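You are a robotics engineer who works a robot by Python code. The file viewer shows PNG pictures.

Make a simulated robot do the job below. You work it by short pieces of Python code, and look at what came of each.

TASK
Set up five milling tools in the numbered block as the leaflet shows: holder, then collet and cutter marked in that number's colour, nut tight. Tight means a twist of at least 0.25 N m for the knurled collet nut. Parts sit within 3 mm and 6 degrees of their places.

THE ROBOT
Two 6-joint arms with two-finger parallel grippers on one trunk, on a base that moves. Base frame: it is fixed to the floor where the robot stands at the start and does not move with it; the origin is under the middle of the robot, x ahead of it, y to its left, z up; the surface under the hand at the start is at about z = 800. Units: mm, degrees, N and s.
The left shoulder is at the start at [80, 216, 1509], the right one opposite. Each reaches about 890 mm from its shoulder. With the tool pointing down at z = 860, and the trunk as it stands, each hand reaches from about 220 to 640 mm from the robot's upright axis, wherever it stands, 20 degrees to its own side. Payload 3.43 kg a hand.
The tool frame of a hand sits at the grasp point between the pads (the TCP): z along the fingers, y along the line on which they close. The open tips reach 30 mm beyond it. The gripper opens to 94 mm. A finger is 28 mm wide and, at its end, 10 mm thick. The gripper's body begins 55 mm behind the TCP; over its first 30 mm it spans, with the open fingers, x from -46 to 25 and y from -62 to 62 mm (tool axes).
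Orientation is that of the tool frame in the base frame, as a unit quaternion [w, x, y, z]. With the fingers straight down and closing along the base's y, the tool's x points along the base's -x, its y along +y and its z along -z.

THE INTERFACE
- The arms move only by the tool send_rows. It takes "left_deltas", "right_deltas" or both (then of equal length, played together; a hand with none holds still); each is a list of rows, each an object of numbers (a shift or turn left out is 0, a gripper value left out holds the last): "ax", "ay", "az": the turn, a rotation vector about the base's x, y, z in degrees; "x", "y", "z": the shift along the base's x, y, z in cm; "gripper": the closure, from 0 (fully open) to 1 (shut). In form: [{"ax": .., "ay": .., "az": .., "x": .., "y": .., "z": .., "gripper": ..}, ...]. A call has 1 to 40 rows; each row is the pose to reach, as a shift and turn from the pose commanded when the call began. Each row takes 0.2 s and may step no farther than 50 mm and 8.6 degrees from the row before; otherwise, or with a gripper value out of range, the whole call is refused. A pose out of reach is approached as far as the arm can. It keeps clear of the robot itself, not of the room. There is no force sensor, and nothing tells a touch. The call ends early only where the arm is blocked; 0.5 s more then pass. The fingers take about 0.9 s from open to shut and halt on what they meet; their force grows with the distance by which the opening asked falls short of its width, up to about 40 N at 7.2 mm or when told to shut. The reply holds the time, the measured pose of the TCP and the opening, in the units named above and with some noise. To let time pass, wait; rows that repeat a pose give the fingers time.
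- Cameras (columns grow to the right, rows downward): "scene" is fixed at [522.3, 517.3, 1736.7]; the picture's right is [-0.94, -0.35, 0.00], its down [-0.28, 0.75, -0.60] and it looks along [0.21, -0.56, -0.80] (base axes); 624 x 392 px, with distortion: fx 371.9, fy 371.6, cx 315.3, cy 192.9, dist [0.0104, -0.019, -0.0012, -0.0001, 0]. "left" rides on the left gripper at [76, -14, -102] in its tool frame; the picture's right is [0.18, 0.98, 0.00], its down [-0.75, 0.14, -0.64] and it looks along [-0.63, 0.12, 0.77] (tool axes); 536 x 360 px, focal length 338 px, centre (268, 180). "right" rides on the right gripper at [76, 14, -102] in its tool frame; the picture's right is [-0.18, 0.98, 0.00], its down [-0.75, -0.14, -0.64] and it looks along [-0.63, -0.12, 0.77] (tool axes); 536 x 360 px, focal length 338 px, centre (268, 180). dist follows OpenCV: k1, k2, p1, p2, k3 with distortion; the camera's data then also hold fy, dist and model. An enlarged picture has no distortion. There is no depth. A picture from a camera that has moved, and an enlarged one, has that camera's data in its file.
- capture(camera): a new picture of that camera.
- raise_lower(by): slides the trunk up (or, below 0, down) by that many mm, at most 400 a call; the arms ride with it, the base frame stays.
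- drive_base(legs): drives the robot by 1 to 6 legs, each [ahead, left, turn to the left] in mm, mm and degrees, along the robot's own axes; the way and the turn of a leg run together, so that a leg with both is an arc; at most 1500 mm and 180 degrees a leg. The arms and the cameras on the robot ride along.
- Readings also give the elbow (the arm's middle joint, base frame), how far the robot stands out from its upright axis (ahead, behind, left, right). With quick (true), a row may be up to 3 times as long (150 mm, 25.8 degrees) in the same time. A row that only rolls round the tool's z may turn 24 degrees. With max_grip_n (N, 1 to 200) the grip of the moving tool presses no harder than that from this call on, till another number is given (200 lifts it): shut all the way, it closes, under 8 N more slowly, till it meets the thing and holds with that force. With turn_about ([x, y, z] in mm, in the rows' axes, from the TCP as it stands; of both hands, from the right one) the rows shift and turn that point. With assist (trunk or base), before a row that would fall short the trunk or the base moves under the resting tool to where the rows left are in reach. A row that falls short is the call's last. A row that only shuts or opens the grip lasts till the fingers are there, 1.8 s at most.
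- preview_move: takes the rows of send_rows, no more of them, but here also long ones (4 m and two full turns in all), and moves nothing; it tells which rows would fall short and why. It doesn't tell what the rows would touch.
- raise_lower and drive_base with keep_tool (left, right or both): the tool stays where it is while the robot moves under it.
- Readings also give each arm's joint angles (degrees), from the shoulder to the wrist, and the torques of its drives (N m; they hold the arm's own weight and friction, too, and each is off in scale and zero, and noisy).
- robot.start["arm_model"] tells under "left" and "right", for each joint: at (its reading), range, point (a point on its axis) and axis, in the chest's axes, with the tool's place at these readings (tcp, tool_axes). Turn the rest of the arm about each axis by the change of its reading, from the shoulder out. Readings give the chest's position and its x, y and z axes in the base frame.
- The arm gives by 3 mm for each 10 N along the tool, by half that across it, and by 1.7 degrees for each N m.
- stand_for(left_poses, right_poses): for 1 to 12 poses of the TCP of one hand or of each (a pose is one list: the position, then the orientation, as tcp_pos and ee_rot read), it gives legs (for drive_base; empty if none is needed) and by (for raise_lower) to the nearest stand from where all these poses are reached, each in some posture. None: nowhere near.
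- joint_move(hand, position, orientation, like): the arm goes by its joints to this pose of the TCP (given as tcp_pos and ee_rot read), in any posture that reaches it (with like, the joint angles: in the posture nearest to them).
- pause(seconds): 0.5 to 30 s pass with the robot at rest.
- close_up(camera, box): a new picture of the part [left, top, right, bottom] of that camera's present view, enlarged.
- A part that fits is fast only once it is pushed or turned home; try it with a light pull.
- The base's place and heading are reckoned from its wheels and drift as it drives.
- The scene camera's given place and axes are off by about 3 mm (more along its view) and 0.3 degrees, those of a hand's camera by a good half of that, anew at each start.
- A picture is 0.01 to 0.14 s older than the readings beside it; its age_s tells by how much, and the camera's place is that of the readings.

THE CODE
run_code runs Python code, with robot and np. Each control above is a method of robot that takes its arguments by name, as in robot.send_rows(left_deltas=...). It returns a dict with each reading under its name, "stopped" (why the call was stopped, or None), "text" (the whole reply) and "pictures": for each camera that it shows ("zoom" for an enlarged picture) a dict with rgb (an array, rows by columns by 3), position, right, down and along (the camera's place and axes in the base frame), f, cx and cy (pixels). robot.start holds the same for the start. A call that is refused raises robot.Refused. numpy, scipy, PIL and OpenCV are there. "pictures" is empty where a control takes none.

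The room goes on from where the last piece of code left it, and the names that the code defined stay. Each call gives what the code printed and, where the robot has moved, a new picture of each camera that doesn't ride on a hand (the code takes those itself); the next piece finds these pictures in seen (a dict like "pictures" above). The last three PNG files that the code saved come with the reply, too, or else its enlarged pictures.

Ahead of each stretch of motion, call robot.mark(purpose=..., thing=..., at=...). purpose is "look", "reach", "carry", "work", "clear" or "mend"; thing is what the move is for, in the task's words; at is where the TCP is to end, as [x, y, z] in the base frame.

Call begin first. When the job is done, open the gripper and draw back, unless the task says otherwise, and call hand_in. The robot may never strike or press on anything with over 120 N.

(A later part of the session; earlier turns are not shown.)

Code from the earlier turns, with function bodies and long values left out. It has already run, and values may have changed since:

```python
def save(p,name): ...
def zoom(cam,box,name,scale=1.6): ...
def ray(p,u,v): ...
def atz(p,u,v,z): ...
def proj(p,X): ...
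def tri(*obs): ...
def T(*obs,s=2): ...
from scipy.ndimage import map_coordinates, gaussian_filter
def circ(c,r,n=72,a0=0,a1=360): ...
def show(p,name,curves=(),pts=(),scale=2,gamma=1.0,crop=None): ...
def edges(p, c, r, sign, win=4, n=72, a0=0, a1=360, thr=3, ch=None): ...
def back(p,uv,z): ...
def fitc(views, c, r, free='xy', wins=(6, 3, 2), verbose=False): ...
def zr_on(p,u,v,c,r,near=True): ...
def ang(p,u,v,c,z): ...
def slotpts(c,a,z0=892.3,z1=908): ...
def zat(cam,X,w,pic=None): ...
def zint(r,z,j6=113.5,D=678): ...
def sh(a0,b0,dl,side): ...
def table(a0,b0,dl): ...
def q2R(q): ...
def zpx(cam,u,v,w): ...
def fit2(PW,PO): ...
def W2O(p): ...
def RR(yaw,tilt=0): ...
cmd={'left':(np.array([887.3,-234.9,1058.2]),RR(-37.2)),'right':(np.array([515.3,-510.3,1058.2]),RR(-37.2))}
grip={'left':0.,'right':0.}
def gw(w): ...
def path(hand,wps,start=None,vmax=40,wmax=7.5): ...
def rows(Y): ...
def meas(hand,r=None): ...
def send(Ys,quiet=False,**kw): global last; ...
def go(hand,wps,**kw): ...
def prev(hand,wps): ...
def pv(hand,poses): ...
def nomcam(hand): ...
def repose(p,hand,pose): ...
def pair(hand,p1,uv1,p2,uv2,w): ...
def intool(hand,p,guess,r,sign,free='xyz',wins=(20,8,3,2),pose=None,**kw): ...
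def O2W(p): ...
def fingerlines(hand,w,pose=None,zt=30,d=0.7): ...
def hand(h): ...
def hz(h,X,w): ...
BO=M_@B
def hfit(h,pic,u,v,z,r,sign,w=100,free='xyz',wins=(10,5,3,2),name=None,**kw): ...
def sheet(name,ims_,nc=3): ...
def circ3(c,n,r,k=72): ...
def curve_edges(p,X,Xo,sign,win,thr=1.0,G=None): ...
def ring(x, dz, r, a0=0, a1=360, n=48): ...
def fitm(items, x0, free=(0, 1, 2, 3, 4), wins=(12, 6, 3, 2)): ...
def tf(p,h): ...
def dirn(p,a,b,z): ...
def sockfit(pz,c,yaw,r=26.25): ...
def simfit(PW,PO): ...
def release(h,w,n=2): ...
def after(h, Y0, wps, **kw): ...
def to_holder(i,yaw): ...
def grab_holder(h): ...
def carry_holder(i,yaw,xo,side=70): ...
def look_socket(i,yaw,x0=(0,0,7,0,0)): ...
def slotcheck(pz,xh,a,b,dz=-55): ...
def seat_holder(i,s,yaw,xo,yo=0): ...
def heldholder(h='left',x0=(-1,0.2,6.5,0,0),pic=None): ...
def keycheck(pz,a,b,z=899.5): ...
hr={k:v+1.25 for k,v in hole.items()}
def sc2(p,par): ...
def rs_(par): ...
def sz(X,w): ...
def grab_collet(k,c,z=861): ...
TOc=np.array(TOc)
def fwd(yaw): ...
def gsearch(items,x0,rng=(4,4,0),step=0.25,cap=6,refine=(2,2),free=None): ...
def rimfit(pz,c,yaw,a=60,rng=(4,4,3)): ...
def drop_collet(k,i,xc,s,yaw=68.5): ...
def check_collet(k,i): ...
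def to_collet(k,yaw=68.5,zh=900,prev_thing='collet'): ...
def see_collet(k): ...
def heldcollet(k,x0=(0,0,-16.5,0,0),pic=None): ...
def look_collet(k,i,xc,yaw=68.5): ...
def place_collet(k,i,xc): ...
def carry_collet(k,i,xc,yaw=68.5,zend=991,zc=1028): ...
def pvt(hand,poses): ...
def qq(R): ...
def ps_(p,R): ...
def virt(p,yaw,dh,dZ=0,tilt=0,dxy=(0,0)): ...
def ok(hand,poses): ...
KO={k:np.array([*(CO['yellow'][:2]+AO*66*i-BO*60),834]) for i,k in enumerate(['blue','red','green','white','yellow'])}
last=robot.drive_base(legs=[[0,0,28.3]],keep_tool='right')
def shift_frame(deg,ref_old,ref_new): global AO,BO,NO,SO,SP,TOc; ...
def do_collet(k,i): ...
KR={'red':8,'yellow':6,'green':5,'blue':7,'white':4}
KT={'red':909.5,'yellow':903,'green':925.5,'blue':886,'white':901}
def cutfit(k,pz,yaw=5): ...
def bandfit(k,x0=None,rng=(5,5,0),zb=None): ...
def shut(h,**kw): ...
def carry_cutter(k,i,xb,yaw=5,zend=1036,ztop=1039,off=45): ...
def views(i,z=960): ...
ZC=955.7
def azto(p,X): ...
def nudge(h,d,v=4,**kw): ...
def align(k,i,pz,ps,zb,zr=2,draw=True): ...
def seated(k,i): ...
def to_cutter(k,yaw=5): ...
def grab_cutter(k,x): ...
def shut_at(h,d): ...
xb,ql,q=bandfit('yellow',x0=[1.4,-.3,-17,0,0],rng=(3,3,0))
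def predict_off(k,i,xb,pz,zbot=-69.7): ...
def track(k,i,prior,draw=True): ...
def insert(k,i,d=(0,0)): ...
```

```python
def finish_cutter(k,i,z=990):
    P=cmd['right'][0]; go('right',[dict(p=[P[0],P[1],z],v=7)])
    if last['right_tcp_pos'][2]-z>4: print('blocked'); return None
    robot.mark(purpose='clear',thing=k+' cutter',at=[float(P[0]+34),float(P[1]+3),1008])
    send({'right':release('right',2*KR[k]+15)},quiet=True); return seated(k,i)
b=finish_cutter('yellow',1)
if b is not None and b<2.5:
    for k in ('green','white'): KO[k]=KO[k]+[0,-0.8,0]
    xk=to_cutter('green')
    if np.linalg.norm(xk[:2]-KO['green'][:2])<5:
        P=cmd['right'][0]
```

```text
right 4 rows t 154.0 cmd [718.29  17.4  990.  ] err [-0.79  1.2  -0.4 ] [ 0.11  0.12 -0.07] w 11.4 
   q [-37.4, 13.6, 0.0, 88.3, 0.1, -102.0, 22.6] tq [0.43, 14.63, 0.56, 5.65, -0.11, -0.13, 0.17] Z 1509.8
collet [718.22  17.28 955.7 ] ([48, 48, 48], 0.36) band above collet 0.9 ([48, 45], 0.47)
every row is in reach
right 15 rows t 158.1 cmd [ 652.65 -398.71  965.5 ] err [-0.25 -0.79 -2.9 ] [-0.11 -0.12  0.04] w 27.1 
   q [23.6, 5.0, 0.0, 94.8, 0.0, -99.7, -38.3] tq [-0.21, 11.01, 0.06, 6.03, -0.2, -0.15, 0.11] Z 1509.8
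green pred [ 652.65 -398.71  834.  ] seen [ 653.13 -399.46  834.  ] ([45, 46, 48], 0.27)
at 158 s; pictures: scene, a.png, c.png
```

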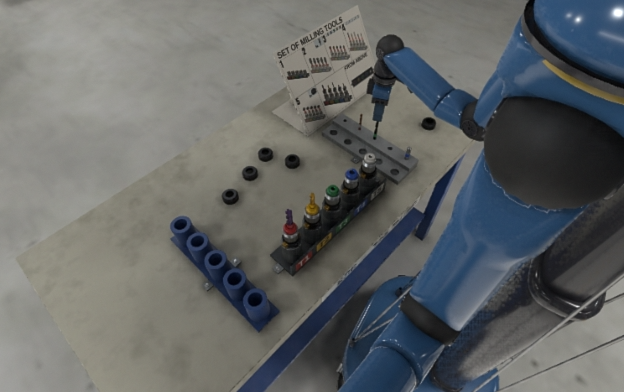

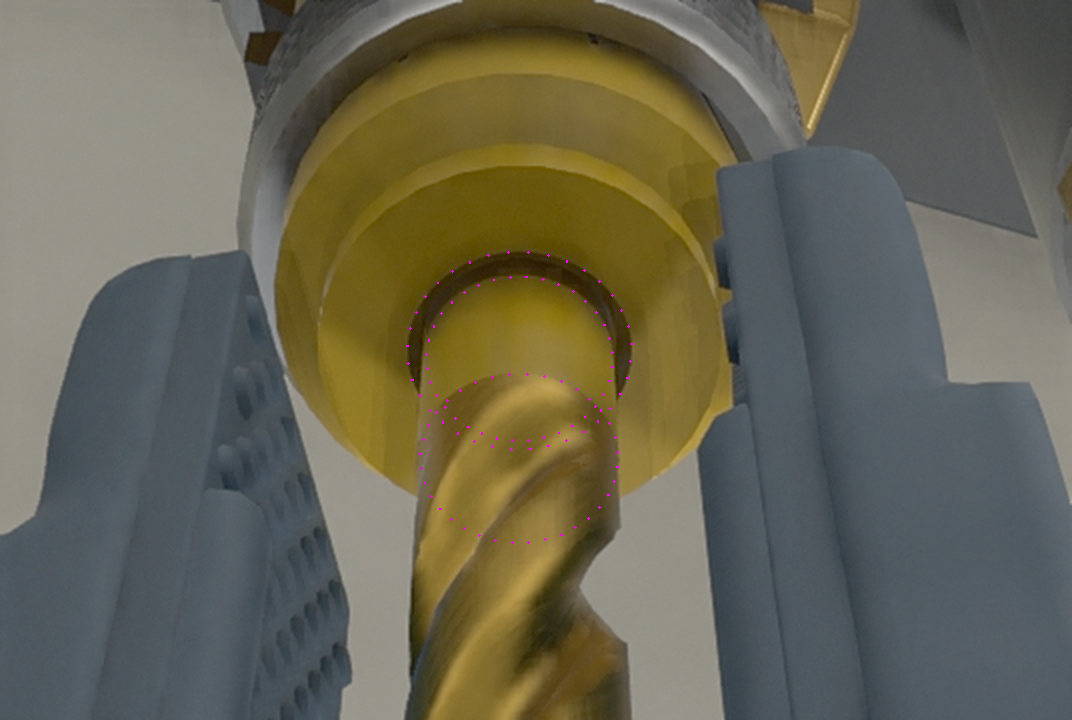

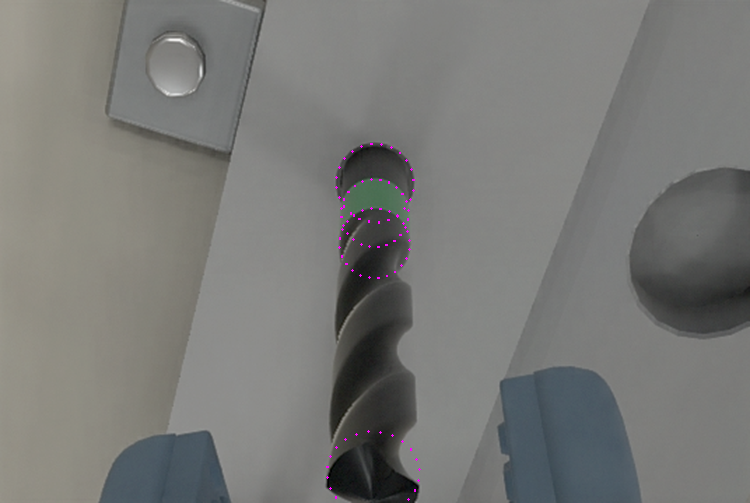

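```python
def grab_cutter(k,x,z=876):
    c=0.7*x[:2]+0.3*KO[k][:2]
    go('right',[dict(p=[*c,915],v=15),dict(p=[*c,z],v=14,g=gw(2*KR[k]+12))])
    xb,ql,q=bandfit(k); print('before',xb[:3],ql)
    if abs(xb[0])>4 or abs(xb[1])>4: show(q,'a.png',[ring(xb,0,KR[k]),ring(xb,-12,KR[k])],gamma=.6); return None
    if abs(xb[1]+.3)>1.2: shut_at('right',[*(0.8*(xb[1]+.3)*fwd(95)),0])
    else: shut('right')
    xb,ql,q=bandfit(k,x0=[xb[0],-.3,xb[2],0,0],rng=(3,2,0)); print('after',xb[:3],ql); show(q,'b.png',[ring(xb,0,KR[k],n=24),ring(xb,-12,KR[k],n=24)],scale=1.4,gamma=.6); return xb
xb=grab_cutter('green',xk,879)
if xb is not None and 8<last['right_gripper_width']<11:
    carry_cutter('green',2,xb,zend=1037,ztop=1041,off=35)
    pz,ps=views(2); print(predict_off('green',2,xb,pz,-72.7)[0]); off=align('green',2,pz,ps,ZC+9,zr=3)
```

```text
right 6 rows t 159.9 cmd [ 652.98 -399.23  879.  ] err [ 2.12  1.23 -1.2 ] [-0.11 -0.12  0.04] w 21.8 
   q [23.3, 6.6, 0.0, 77.3, 0.0, -84.0, -38.1] tq [0.36, 12.03, 0.05, 5.14, -0.13, -0.24, 0.17] Z 1509.8
before [ -1.23  -1.31 -20.  ] ([45, 48], 0.49)
right 1 rows t 160.5 cmd [ 652.98 -399.23  879.  ] err [ 2.32  1.03 -1.4 ] [-0.11 -0.12  0.04] w 9.0 
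   q [23.3, 6.6, 0.0, 77.3, 0.0, -83.9, -38.1] tq [0.46, 11.26, 0.11, 5.72, -0.05, -0.21, 0.12] Z 1509.8
after [ -1.3   -0.53 -20.  ] ([44, 48], 0.43)
every row is in reach
right 17 rows t 164.2 cmd [ 687.67  -54.54 1037.  ] err [-0.97  0.84 -1.8 ] [-0.01  0.23 -0.07] w 9.0 
   q [-29.9, 6.0, 0.0, 106.8, 0.0, -112.8, 15.2] tq [0.89, 11.86, 0.05, 5.68, 0.08, -0.11, 0.06] Z 1509.8
[-2.16  0.5   8.6 ]
  collet [(array([ 2.11, -0.5 ]), 0.32), (array([ 0.52, -1.28]), 0.31)] 
  arcs [-4.1   0.43  8.64] ([48, 36], 0.26)  with sides [-4.08  0.44  8.62] [30, 6, 6, 19, 6, 4] 0.31
at 164 s; pictures: scene, b.png, a.png
```

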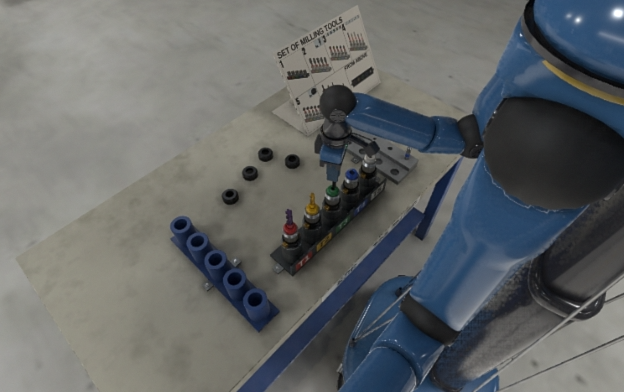

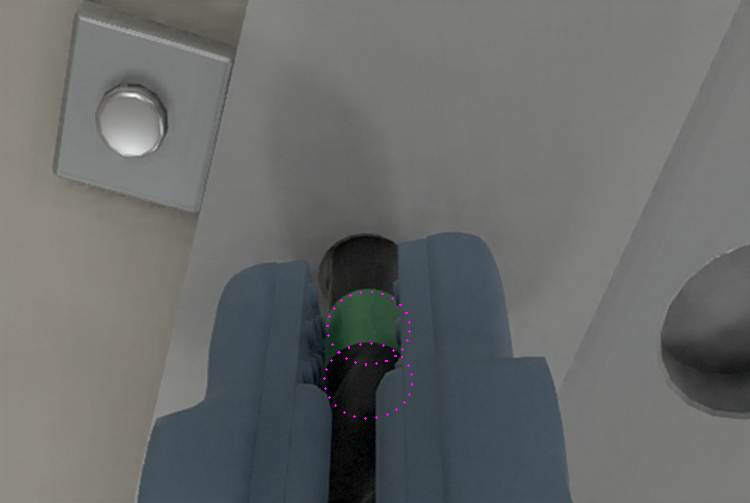

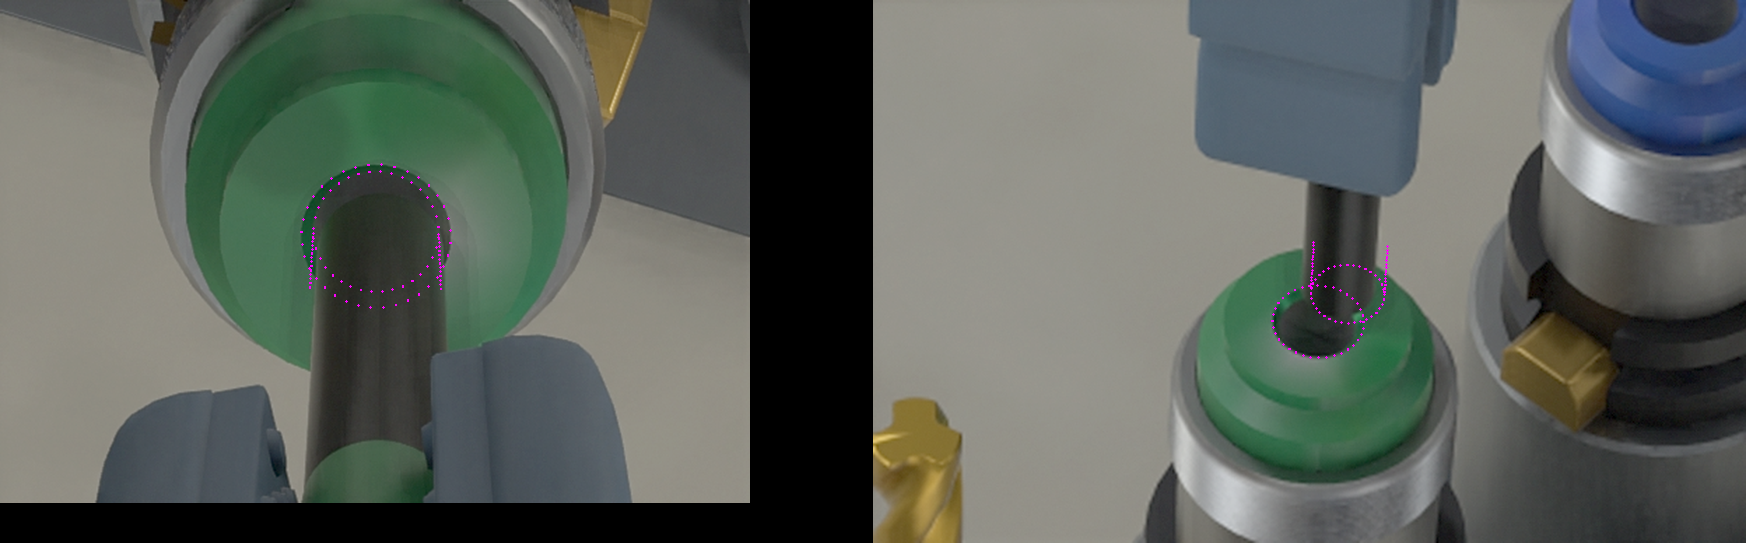

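```python
def track(k,i,prior,draw=True,rng=2.0):
    pz,ps=views(i); c0=np.array([*TOc[i][:2],ZC]); pics=[]
    for p in (pz,ps):
        a=azto(p,c0)
        x,ql=gsearch([(p,0,hr[k],a-80,a+80,0),(p,0,13,a-80,a+80,0),(p,-6,16.5,a-70,a+70,0)],[*c0,0,0],rng=(5,5,0),refine=(3,2))
        x,ql=fitm([(p,0,hr[k],a-85,a+85,0),(p,0,13,a-85,a+85,0)],x,free=(0,1),wins=(2,2))
        q=dict(p); q['position']=p['position']-(x[:3]-c0); pics.append(q)
    rowsA=[];rb=[];cur=[]
    for j,q in enumerate(pics):
        a=np.radians(azto(q,c0)); t=np.array([-np.sin(a),np.cos(a)]); rgb=255*(q['rgb']/255.)**.6
        G=[gaussian_filter(rgb[...,m],1,order=(0,1)) for m in range(3)]
        us=np.arange(-rng,rng,.05); sc=[]
        zz={(0,-1):(3,11),(0,1):(6,22),(1,-1):(5,16),(1,1):(5,16)}
        def lines(u): return [np.c_[np.tile(c0[:2]+prior[:2]+t*(u+s*KR[k]),(20,1)),c0[2]+prior[2]+np.linspace(*zz[j,s],20)] for s in(-1,1)]
        for u in us:
            v=1
            for L in lines(u):
                U=proj(q,L); g=np.linalg.norm([map_coordinates(g_,[U[:,1]-.5,U[:,0]-.5],order=1) for g_ in G],axis=0); v*=np.sqrt(g).mean()
            sc.append(v)
        u=us[np.argmax(gaussian_filter(np.array(sc),1))]; rowsA.append(t); rb.append(u); cur.append(lines(u))
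    d=prior[:2]+np.linalg.solve(np.array(rowsA),rb); print('  offset',d,'prior',prior)
    if draw: sheet('a.png',[show(q,None,[circ(c0,hr[k],24),circ([*(c0[:2]+d),c0[2]+prior[2]],KR[k],24)]+c,scale=1.4,gamma=.5) for q,c in zip(pics,cur)],2)
    return d
d=track('green',2,np.array([-2.5,.5,9]))
```

```text
offset [-2.79  0.78] prior [-2.5  0.5  9. ]
at 164 s; pictures: a.png
```

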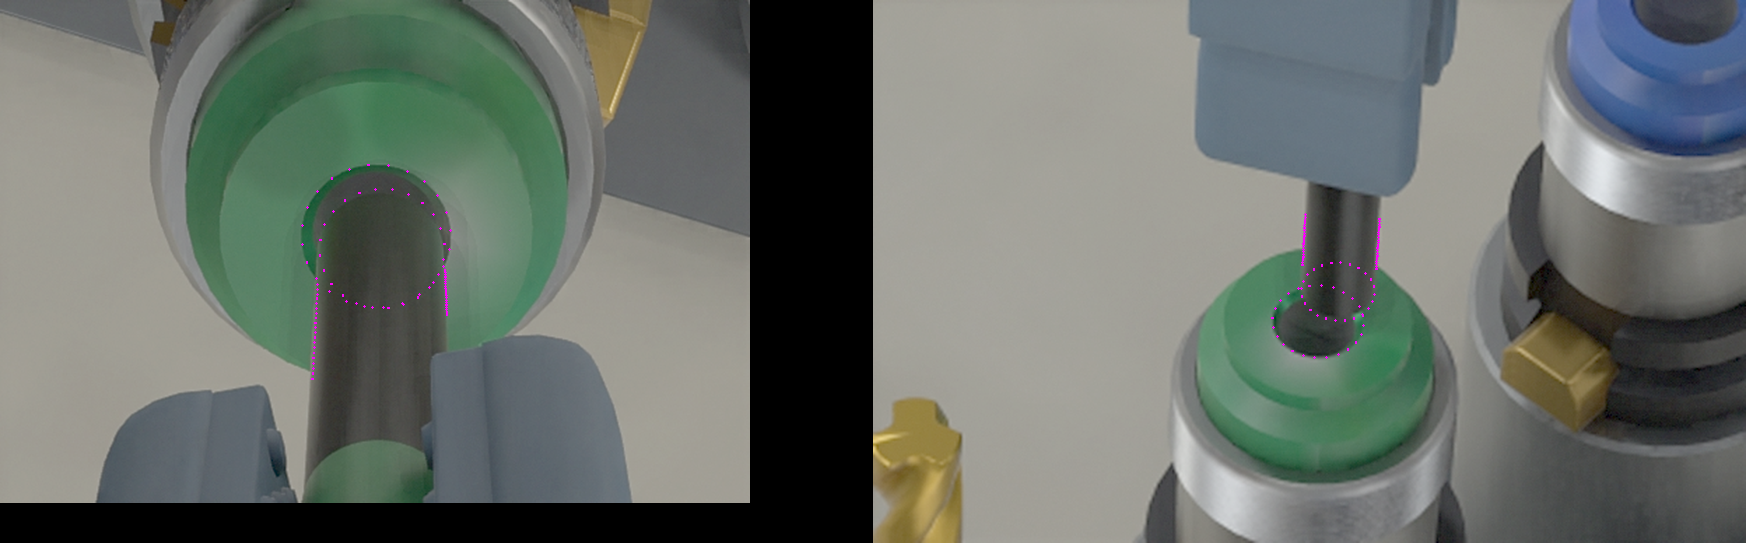

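```python
nudge('right',[2.3,-0.6,-5.5],v=3)
d=track('green',2,np.array([0,0,3.8]))
```

```text
right 2 rows t 164.9 cmd [ 689.97  -55.14 1031.5 ] err [ 0.53  1.14 -1.5 ] [-0.01  0.23 -0.07] w 9.0 
   q [-29.7, 6.2, 0.0, 105.6, 0.0, -111.9, 15.0] tq [0.2, 11.49, 0.08, 5.78, -0.13, -0.09, 0.11] Z 1509.8
  offset [0.23 0.63] prior [0.  0.  3.8]
at 165 s; pictures: scene, a.png
```

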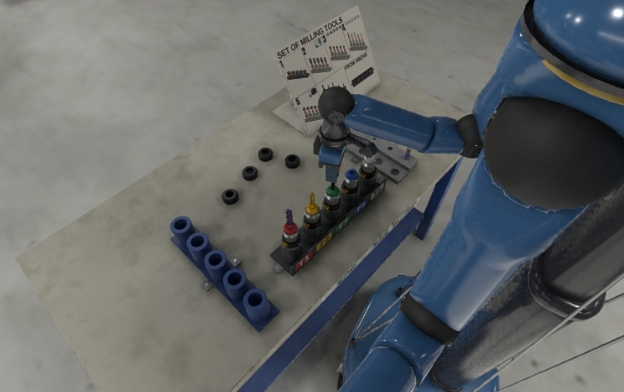

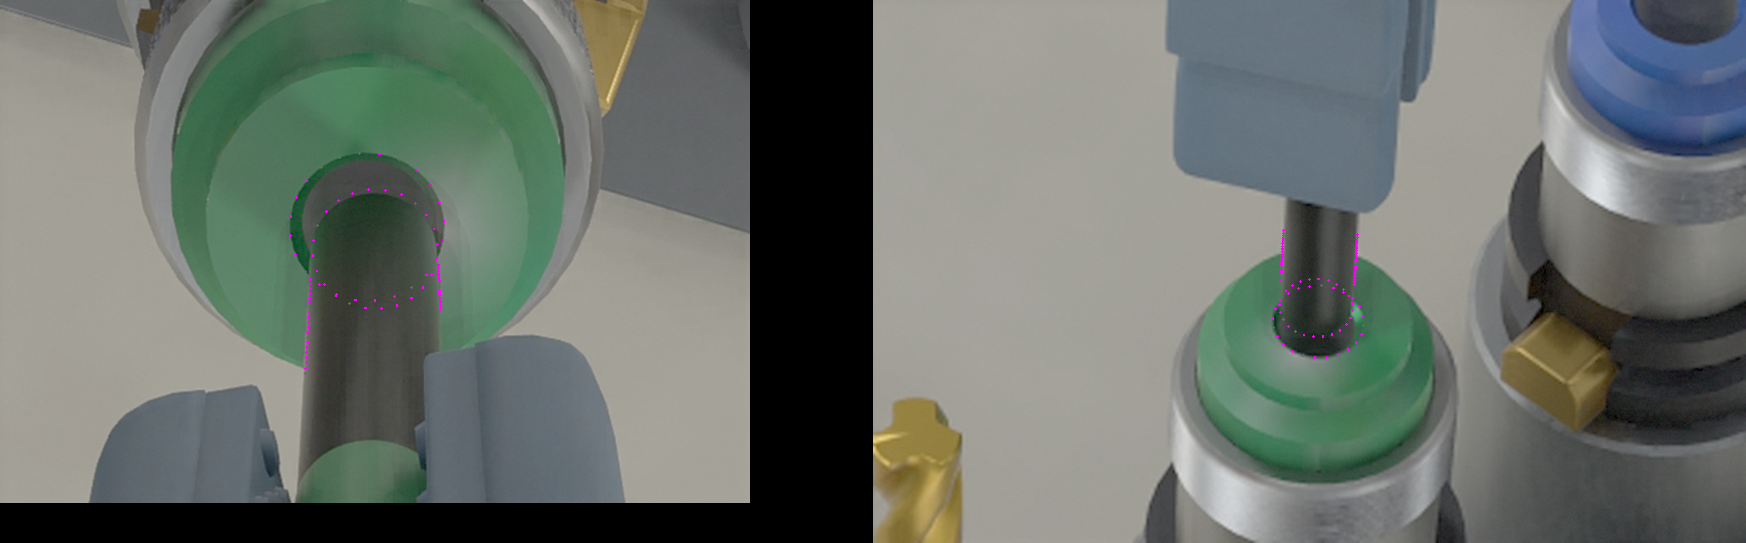

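```python
def insert(k,i,d=(0,0),dz=-10):
    P=cmd['right'][0]; robot.mark(purpose='work',thing=k+' cutter',at=[float(P[0]),float(P[1]),990])
    go('right',[dict(p=[P[0]+d[0],P[1]+d[1],P[2]+dz],v=3.5)])
    pz,ps=views(i); sheet('b.png',[show(p,None,scale=1.4,gamma=.6) for p in(pz,ps)],2)
    return last['right_tcp_pos'][2]-cmd['right'][0][2], last['right_joint torques'][3]
ez,t4=insert('green',2,(0,-0.2)); print(ez,t4)
if ez<1.5 and t4>4.3: b=finish_cutter('green',2,992)
```

```text
right 3 rows t 165.8 cmd [ 689.97  -55.34 1021.5 ] err [ 0.23  1.24 -0.9 ] [-0.01  0.23  0.04] w 9.0 
   q [-29.7, 5.8, 0.0, 104.3, 0.0, -110.2, 15.0] tq [0.65, 11.87, 0.13, 5.86, 0.05, -0.05, 0.12] Z 1509.8
-0.8999999999999773 5.86
right 4 rows t 167.1 cmd [689.97 -55.34 992.  ] err [-0.17  0.24 -0.1 ] [-0.01  0.23  0.04] w 9.0 
   q [-29.7, 4.8, 0.0, 100.2, 0.1, -105.0, 14.9] tq [0.6, 11.57, 0.29, 5.75, -0.01, -0.16, 0.15] Z 1509.8
collet [687.79 -55.76 955.7 ] ([48, 48, 47], 0.27) band above collet 0.6 ([48, 48], 0.54)
at 168 s; pictures: scene, b.png, a.png
```

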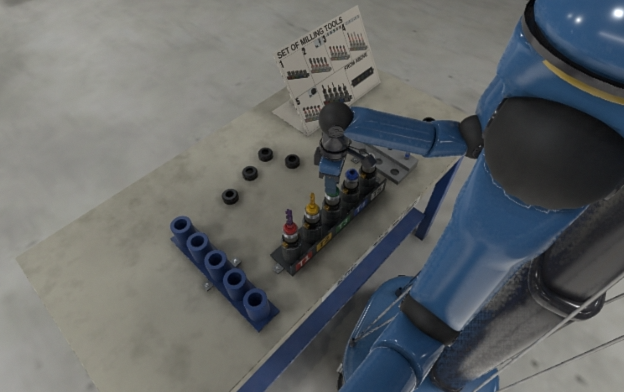

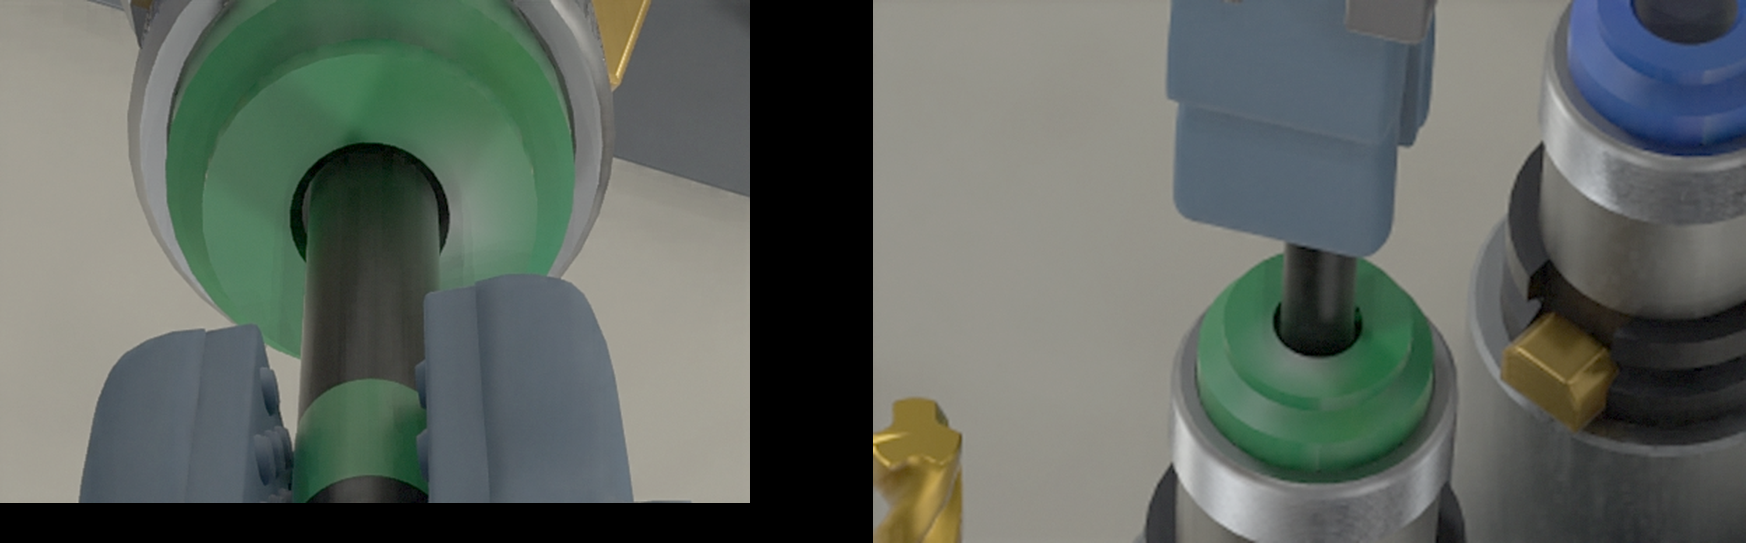

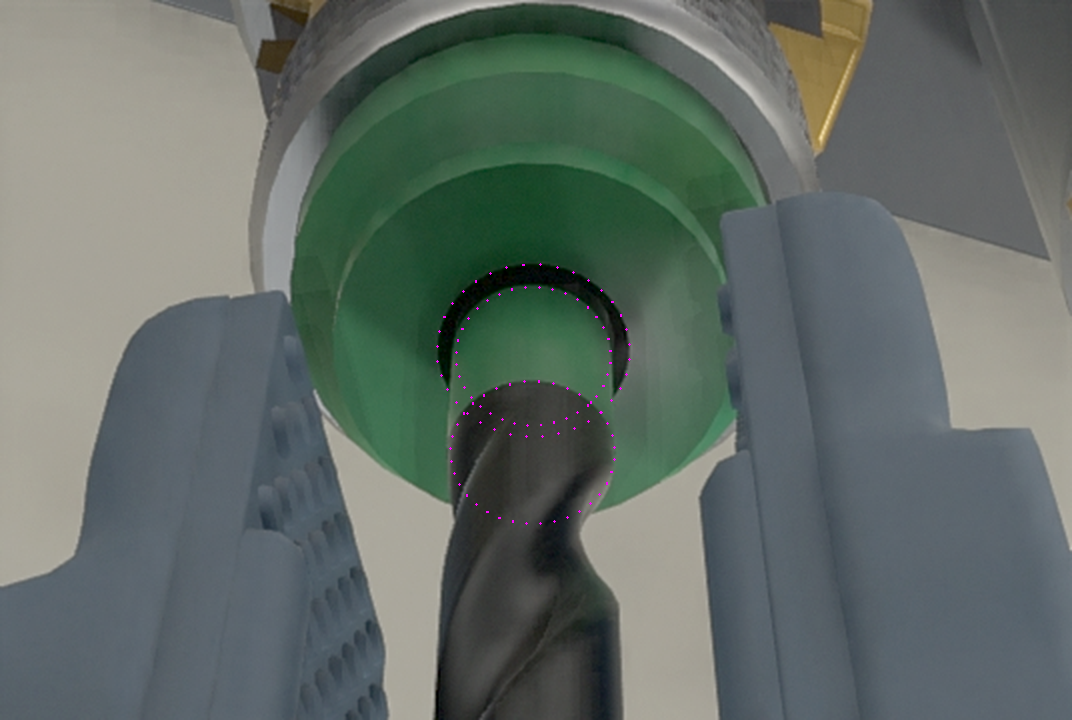

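```python
def to_cutter(k,sgn=1,yaw=5):
    P=cmd['right'][0]; c=KO[k]; zh=KT[k]+40; ex=P[:2]+sgn*36*fwd(5); d=c[:2]-ex; L=np.linalg.norm(d)
    robot.mark(purpose='reach',thing=k+' cutter',at=[float(c[0]),float(c[1]),876])
    w=[dict(p=[*ex,1008],v=17),dict(p=[*(c[:2]-d/L*10),max(zh+22,990)],R=RR(yaw),g=gw(2*KR[k]+18),v=38),dict(p=[*c[:2],zh],v=15)]
    t=pvt('right',[(x['p'],RR(yaw)) for x in w]+[([*c[:2],876],RR(yaw)),([*c[:2],965],RR(yaw))]); print(t)
    if not t.startswith('every'): return None
    go('right',w)
    pz=hz('right',c+[0,0,30],170); a0,a1=yaw+180-80,yaw+180+65
    x,ql=gsearch([(pz,0,KR[k]+1,a0,a1,0),(pz,13,KR[k]+.1,a0,a1,0),(pz,25,KR[k]+.1,a0,a1,0)],[*c,0,0],rng=(5,5,0)); print(k,'pred',c,'seen',x[:3],ql)
    show(pz,'c.png',[ring(x,0,KR[k]+1,n=24),ring(x,13,KR[k],n=24),ring(x,25,KR[k],n=24),ring(x,KT[k]-834,KR[k],n=24)],scale=1.4,gamma=.6); return x[:3]
def carry_cutter(k,i,xb,m,yaw=5,zend=1034,ztop=1037):
    P=cmd['right'][0]; tt=TOc[i][:2]-xb[0]*fwd(yaw)-xb[1]*fwd(yaw+90)
    robot.mark(purpose='carry',thing=k+' cutter',at=[float(tt[0]),float(tt[1]),990])
    m=tt+m; d=m-P[:2]; e=d/np.linalg.norm(d)
    w=[dict(p=[P[0],P[1],915],v=13),dict(p=[P[0],P[1],965],v=30),dict(p=[*(P[:2]+e*50),ztop-6],v=36),dict(p=[*m,ztop],R=RR(yaw),v=36),dict(p=[*tt,ztop],v=16),dict(p=[*tt,zend],v=4)]
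    t=pvt('right',[(x['p'],RR(yaw)) for x in w]); print(t)
    if t.startswith('every'): go('right',w); return True
xk=to_cutter('blue',-1)
if xk is not None and np.linalg.norm(xk[:2]-KO['blue'][:2])<5:
    xb=grab_cutter('blue',xk,876)
    if xb is not None and 12<last['right_gripper_width']<15 and carry_cutter('blue',3,xb,-30*BO):
        pz,ps=views(3); pr=predict_off('blue',3,xb,pz)[0]; d=track('blue',3,pr)
```

```text
every row is in reach
right 14 rows t 171.0 cmd [ 530.14 -348.74  926.  ] err [ 0.36  1.04 -0.6 ] [ 0.23 -0.1   0.04] w 32.1 
   q [29.1, -15.3, 0.0, 108.7, 0.2, -93.3, -43.8] tq [0.29, 5.67, 0.29, 5.39, -0.11, -0.03, 0.13] Z 1509.8
blue pred [ 530.14 -348.74  834.  ] seen [ 529.92 -350.45  834.  ] ([48, 44, 44], 0.21)
right 3 rows t 172.2 cmd [ 529.99 -349.94  876.  ] err [ 1.41 -0.36 -0.7 ] [ 0.23 -0.1   0.04] w 25.9 
   q [29.4, -14.0, 0.0, 98.4, 0.2, -84.4, -44.2] tq [0.16, 4.72, 0.52, 5.43, -0.06, -0.22, 0.07] Z 1509.8
before [  0.11   0.91 -17.  ] ([46, 46], 0.1)
right 2 rows t 173.1 cmd [ 529.9  -348.97  876.  ] err [ 1.2  -0.33 -1.7 ] [ 0.12 -0.11  0.04] w 13.0 
   q [29.2, -14.2, 0.0, 98.6, 0.1, -84.3, -44.0] tq [0.57, 4.5, 0.36, 5.97, 0.02, -0.25, 0.09] Z 1509.8
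after [  0.61  -0.33 -17.  ] ([46, 42], 0.18)
every row is in reach
right 14 rows t 176.2 cmd [ 655.47 -127.85 1034.  ] err [ 0.73 -0.15 -1.3 ] [0.23 0.01 0.04] w 13.0 
   q [-19.8, -1.8, 0.0, 115.2, 0.1, -113.3, 5.1] tq [0.61, 8.7, 0.08, 5.94, 0.04, -0.07, 0.06] Z 1509.8
  offset [-1.13  0.89] prior [-1.04  0.93  8.6 ]
at 176 s; pictures: scene, c.png, b.png, a.png
```

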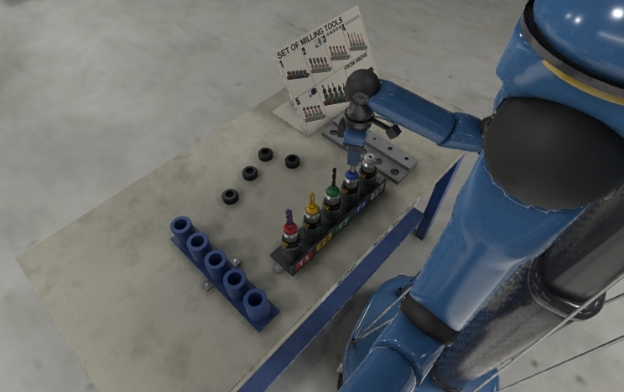

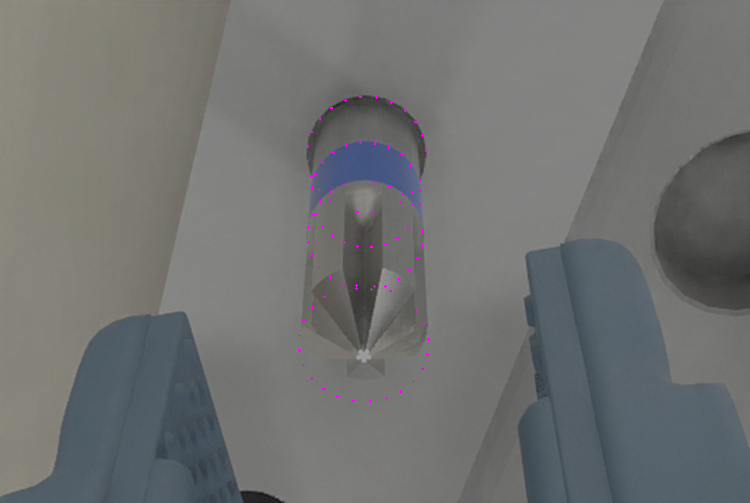

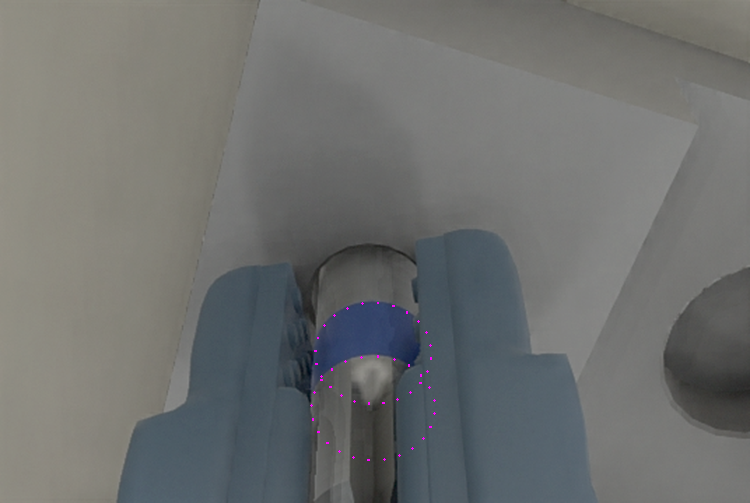

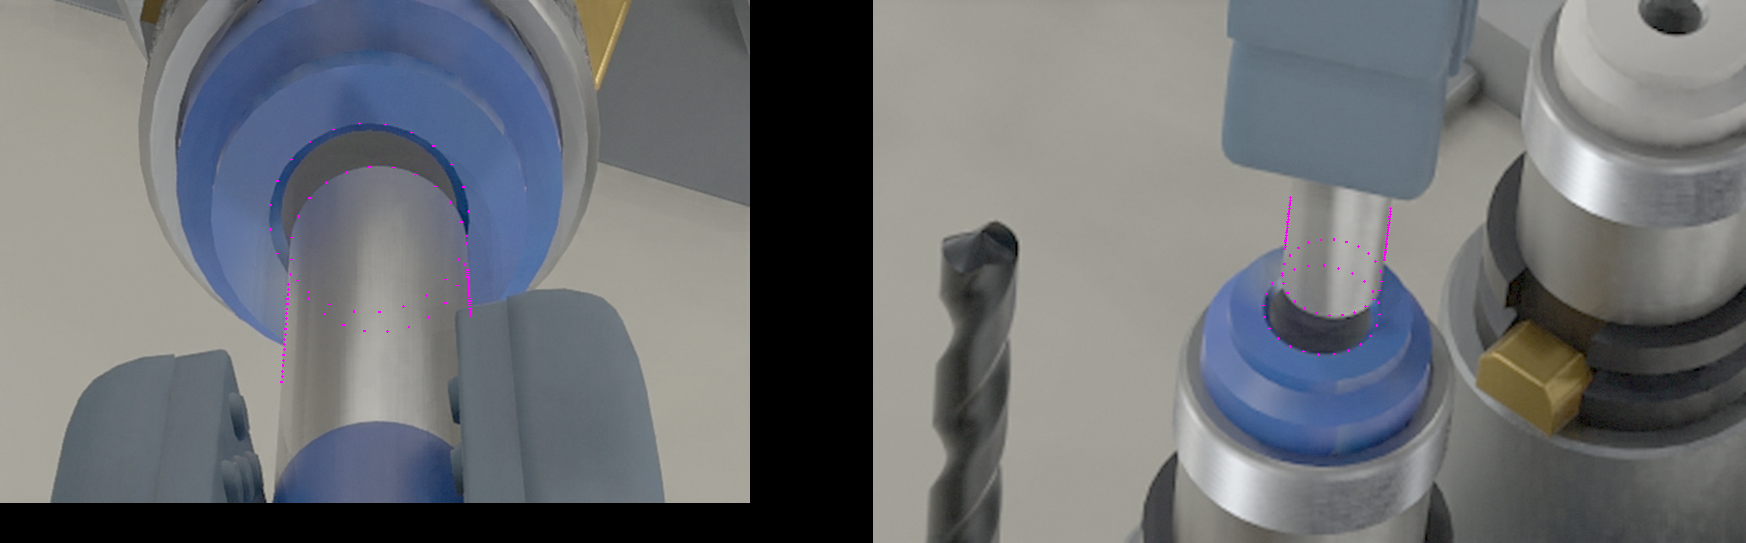

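```python
def put_cutter(k,i,d,zfin=990):
    nudge('right',[-0.8*d[0],-0.8*d[1],-5.3],v=3)
    d=track(k,i,np.array([0,0,3.6]))
    if np.linalg.norm(d)>1.0: print('off'); return d
    ez,t4=insert(k,i,-0.3*d); print(ez,t4)
    if ez<1.5 and t4>4.3: return finish_cutter(k,i,zfin)
b=put_cutter('blue',3,d)
```

```text
right 2 rows t 177.0 cmd [ 656.37 -128.56 1028.7 ] err [0.43 1.26 0.1 ] [ 0.23 -0.1   0.04] w 13.0 
   q [-19.8, -1.9, 0.0, 114.5, 0.1, -112.4, 5.0] tq [0.45, 9.81, -0.03, 5.36, -0.05, -0.15, 0.12] Z 1509.8
  offset [-0.64  0.57] prior [0.  0.  3.6]
right 3 rows t 177.9 cmd [ 656.56 -128.74 1018.7 ] err [ 0.14  0.44 -2.5 ] [ 0.23 -0.1   0.04] w 13.0 
   q [-19.6, -2.4, 0.0, 113.0, 0.1, -110.4, 4.9] tq [0.48, 8.42, 0.6, 6.17, -0.21, -0.23, 0.12] Z 1509.8
-2.5 6.17
right 4 rows t 179.2 cmd [ 656.56 -128.74  990.  ] err [ 1.04  0.54 -0.6 ] [ 0.23 -0.1   0.04] w 13.0 
   q [-19.7, -3.2, 0.0, 108.7, 0.1, -105.4, 4.9] tq [0.61, 9.02, 0.28, 5.62, -0.06, 0.03, 0.05] Z 1509.8
collet [ 657.16 -128.91  955.7 ] ([48, 48, 48], 0.33) band above collet 1.3 ([42, 47], 0.37)
at 180 s; pictures: scene, b.png, a.png
```

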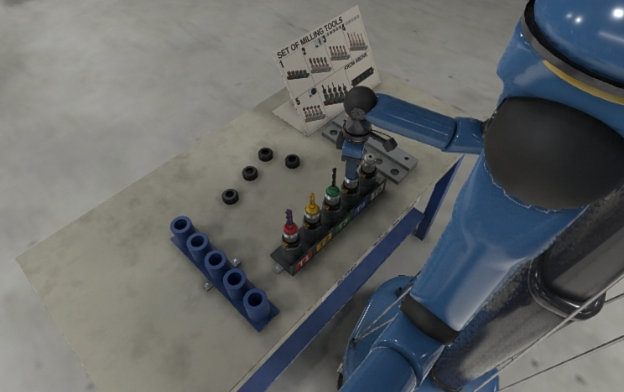

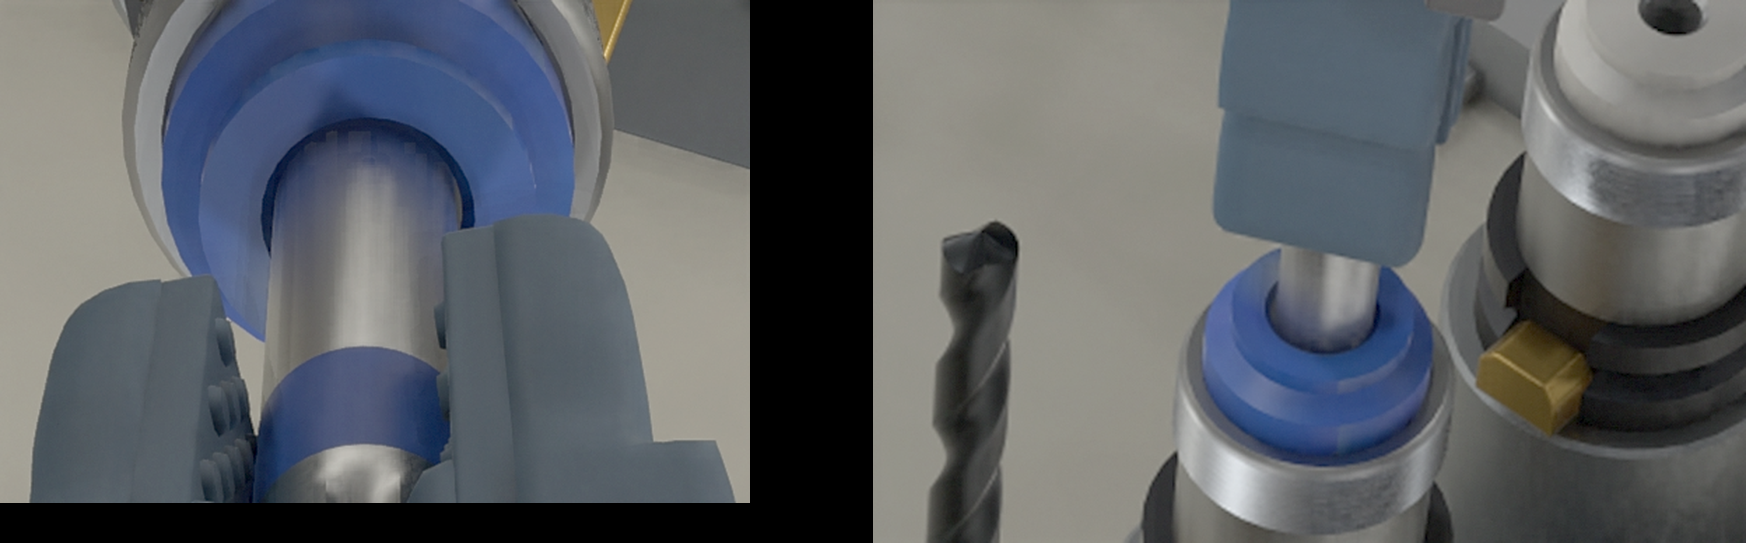

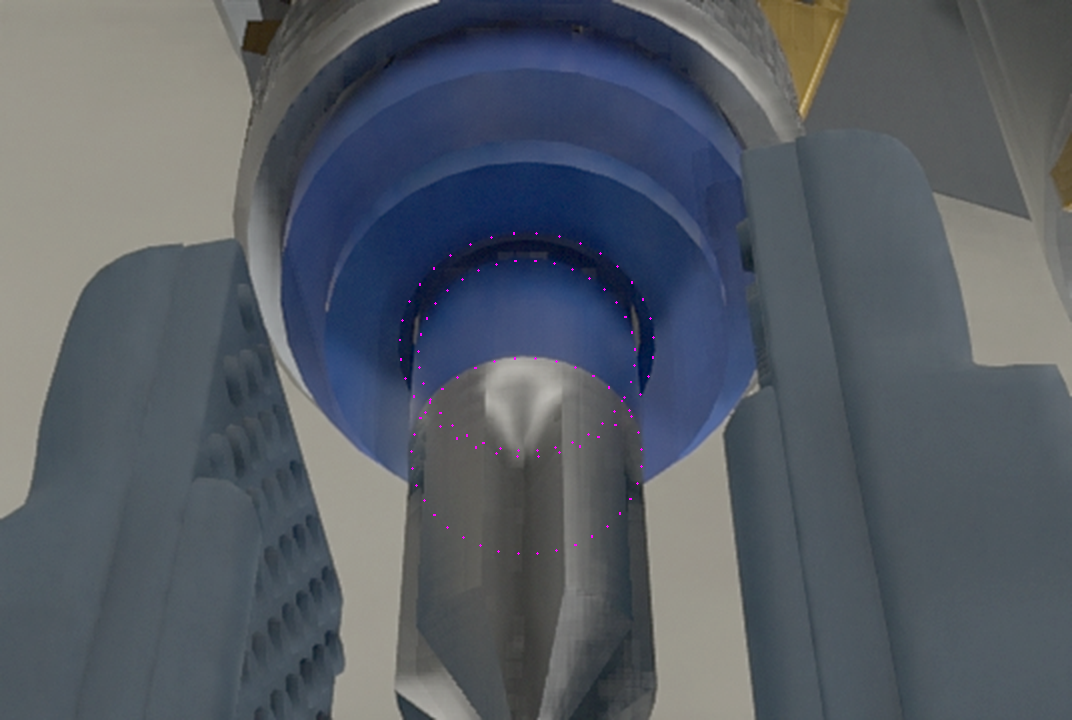

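```python
KO['white']=KO['white']+[0,-0.8,0]
xk=to_cutter('white',1)
if xk is not None and np.linalg.norm(xk[:2]-KO['white'][:2])<5:
    xb=grab_cutter('white',xk,876)
    if xb is not None and 6<last['right_gripper_width']<9 and carry_cutter('white',4,xb,-30*fwd(111)):
        pz,ps=views(4); pr=predict_off('white',4,xb,pz)[0]; d=track('white',4,pr)
```

```text
every row is in reach
right 13 rows t 183.0 cmd [ 713.9  -424.09  941.  ] err [-3.   -0.61 -2.1 ] [ 0.12 -0.11  0.04] w 27.2 
   q [22.1, 15.4, 0.0, 76.8, 0.1, -91.9, -37.0] tq [0.19, 14.27, -0.01, 5.64, -0.13, -0.28, 0.15] Z 1509.8
white pred [ 713.9  -424.09  834.  ] seen [ 716.18 -424.92  834.  ] ([48, 48, 46], 0.36)
right 4 rows t 184.2 cmd [ 715.49 -424.67  876.  ] err [-1.39 -0.03 -1.  ] [0.23 0.01 0.04] w 20.1 
   q [22.0, 18.3, 0.0, 61.0, 0.1, -79.2, -36.9] tq [0.78, 14.48, 0.33, 5.6, -0.15, -0.26, 0.13] Z 1509.8
before [ -0.13  -0.11 -17.  ] ([46, 48], 0.52)
right 1 rows t 184.9 cmd [ 715.49 -424.67  876.  ] err [-1.49  0.17 -1.  ] [0.23 0.01 0.04] w 6.8 
   q [22.0, 18.3, 0.0, 60.9, 0.1, -79.2, -36.9] tq [0.48, 15.52, 0.46, 5.29, -0.11, -0.12, 0.11] Z 1509.8
after [ -0.21  -0.24 -17.  ] ([37, 32], 0.47)
every row is in reach
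right 13 rows t 187.9 cmd [ 625.34 -201.2  1034.  ] err [-2.04  0.5   2.1 ] [ 0.11  0.   -0.07] w 6.6 
   q [-6.8, -7.4, 0.0, 121.5, 0.1, -114.1, -8.0] tq [0.81, 7.1, 0.56, 5.73, -0.02, -0.13, 0.05] Z 1509.8
  offset [-3.46  1.04] prior [-2.34  0.97  8.6 ]
at 188 s; pictures: scene, c.png, b.png, a.png
```

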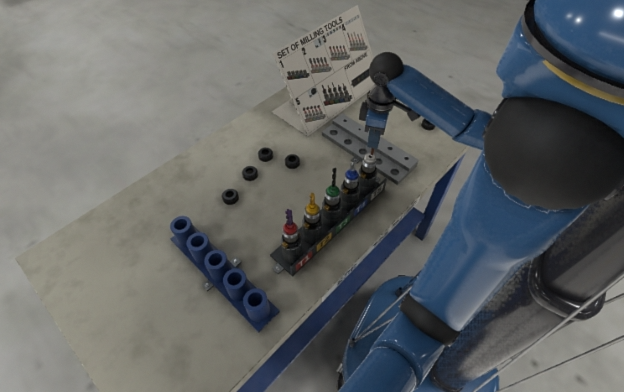

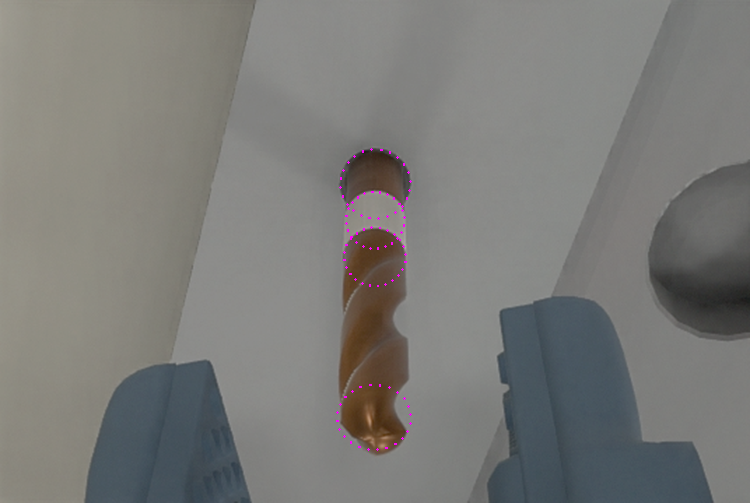

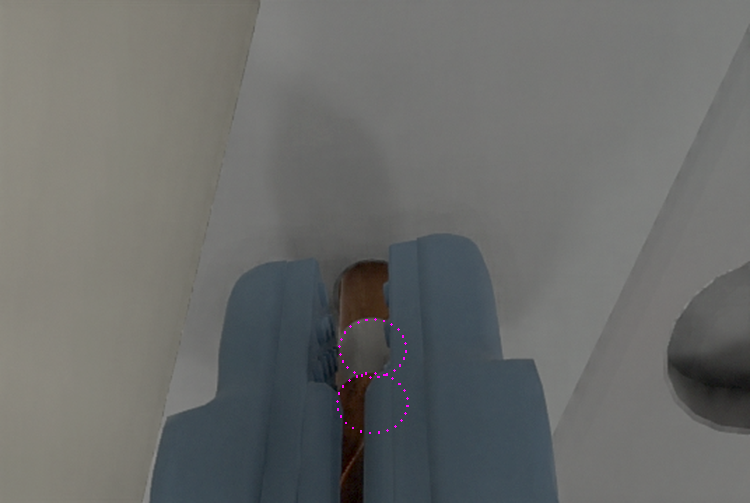

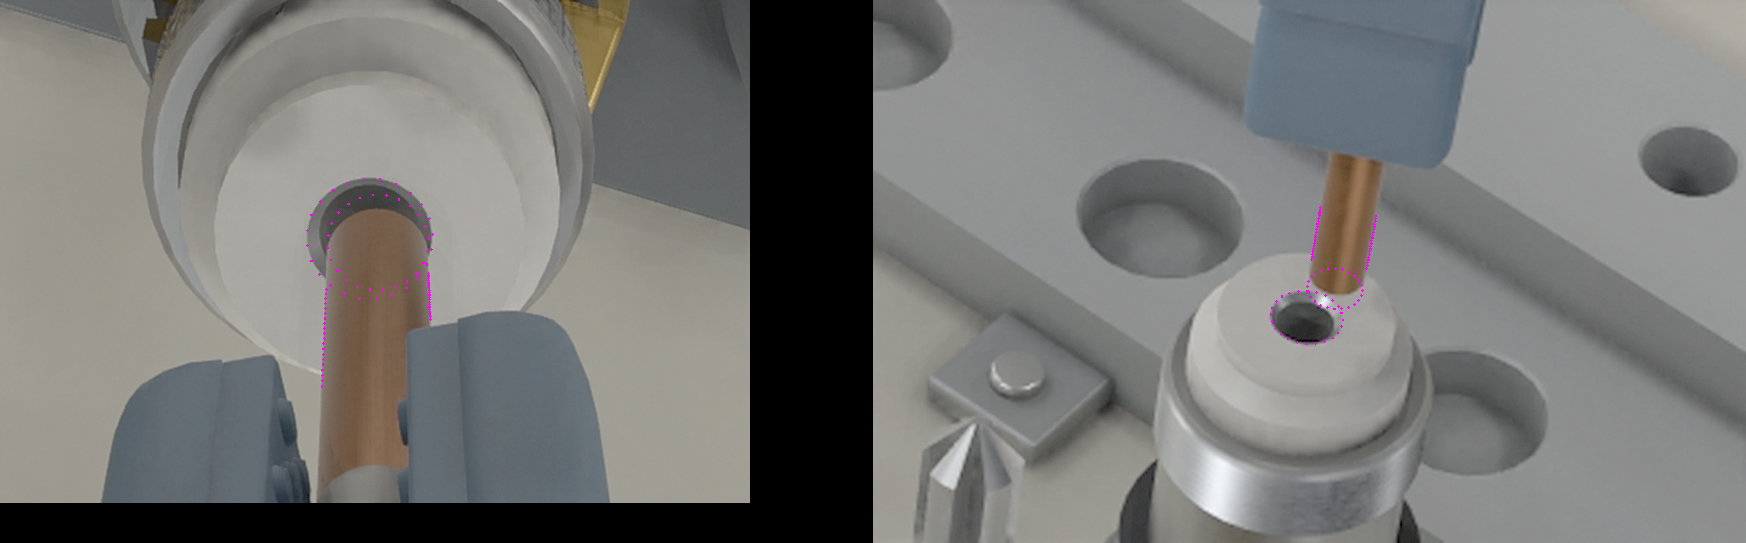

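```python
b=put_cutter('white',4,d)
```

```text
right 2 rows t 188.7 cmd [ 628.12 -202.03 1028.7 ] err [0.08 1.73 0.1 ] [ 0.12 -0.11 -0.07] w 6.6 
   q [-6.7, -7.1, 0.0, 120.1, 0.1, -112.9, -8.2] tq [0.05, 7.31, 0.48, 5.66, -0.11, -0.12, 0.17] Z 1509.8
  offset [ 0.67 -0.07] prior [0.  0.  3.6]
right 3 rows t 189.6 cmd [ 627.92 -202.01 1018.7 ] err [-0.42  0.91 -0.5 ] [ 0.11  0.   -0.07] w 6.6 
   q [-6.7, -7.5, 0.0, 118.4, 0.1, -110.9, -8.1] tq [0.24, 7.21, 0.33, 6.03, -0.11, -0.02, 0.11] Z 1509.8
-0.5 6.03
right 4 rows t 190.9 cmd [ 627.92 -202.01  990.  ] err [-1.82  1.21 -1.2 ] [ 0.12 -0.11 -0.07] w 6.6 
   q [-6.7, -8.5, 0.0, 114.2, 0.1, -105.5, -8.2] tq [-0.03, 7.85, 0.02, 5.4, -0.09, -0.07, 0.13] Z 1509.8
collet [ 627.78 -202.28  955.7 ] ([48, 46, 48], 0.34) band above collet 1.3 ([48, 48], 0.41)
at 192 s; pictures: scene, b.png, a.png
```

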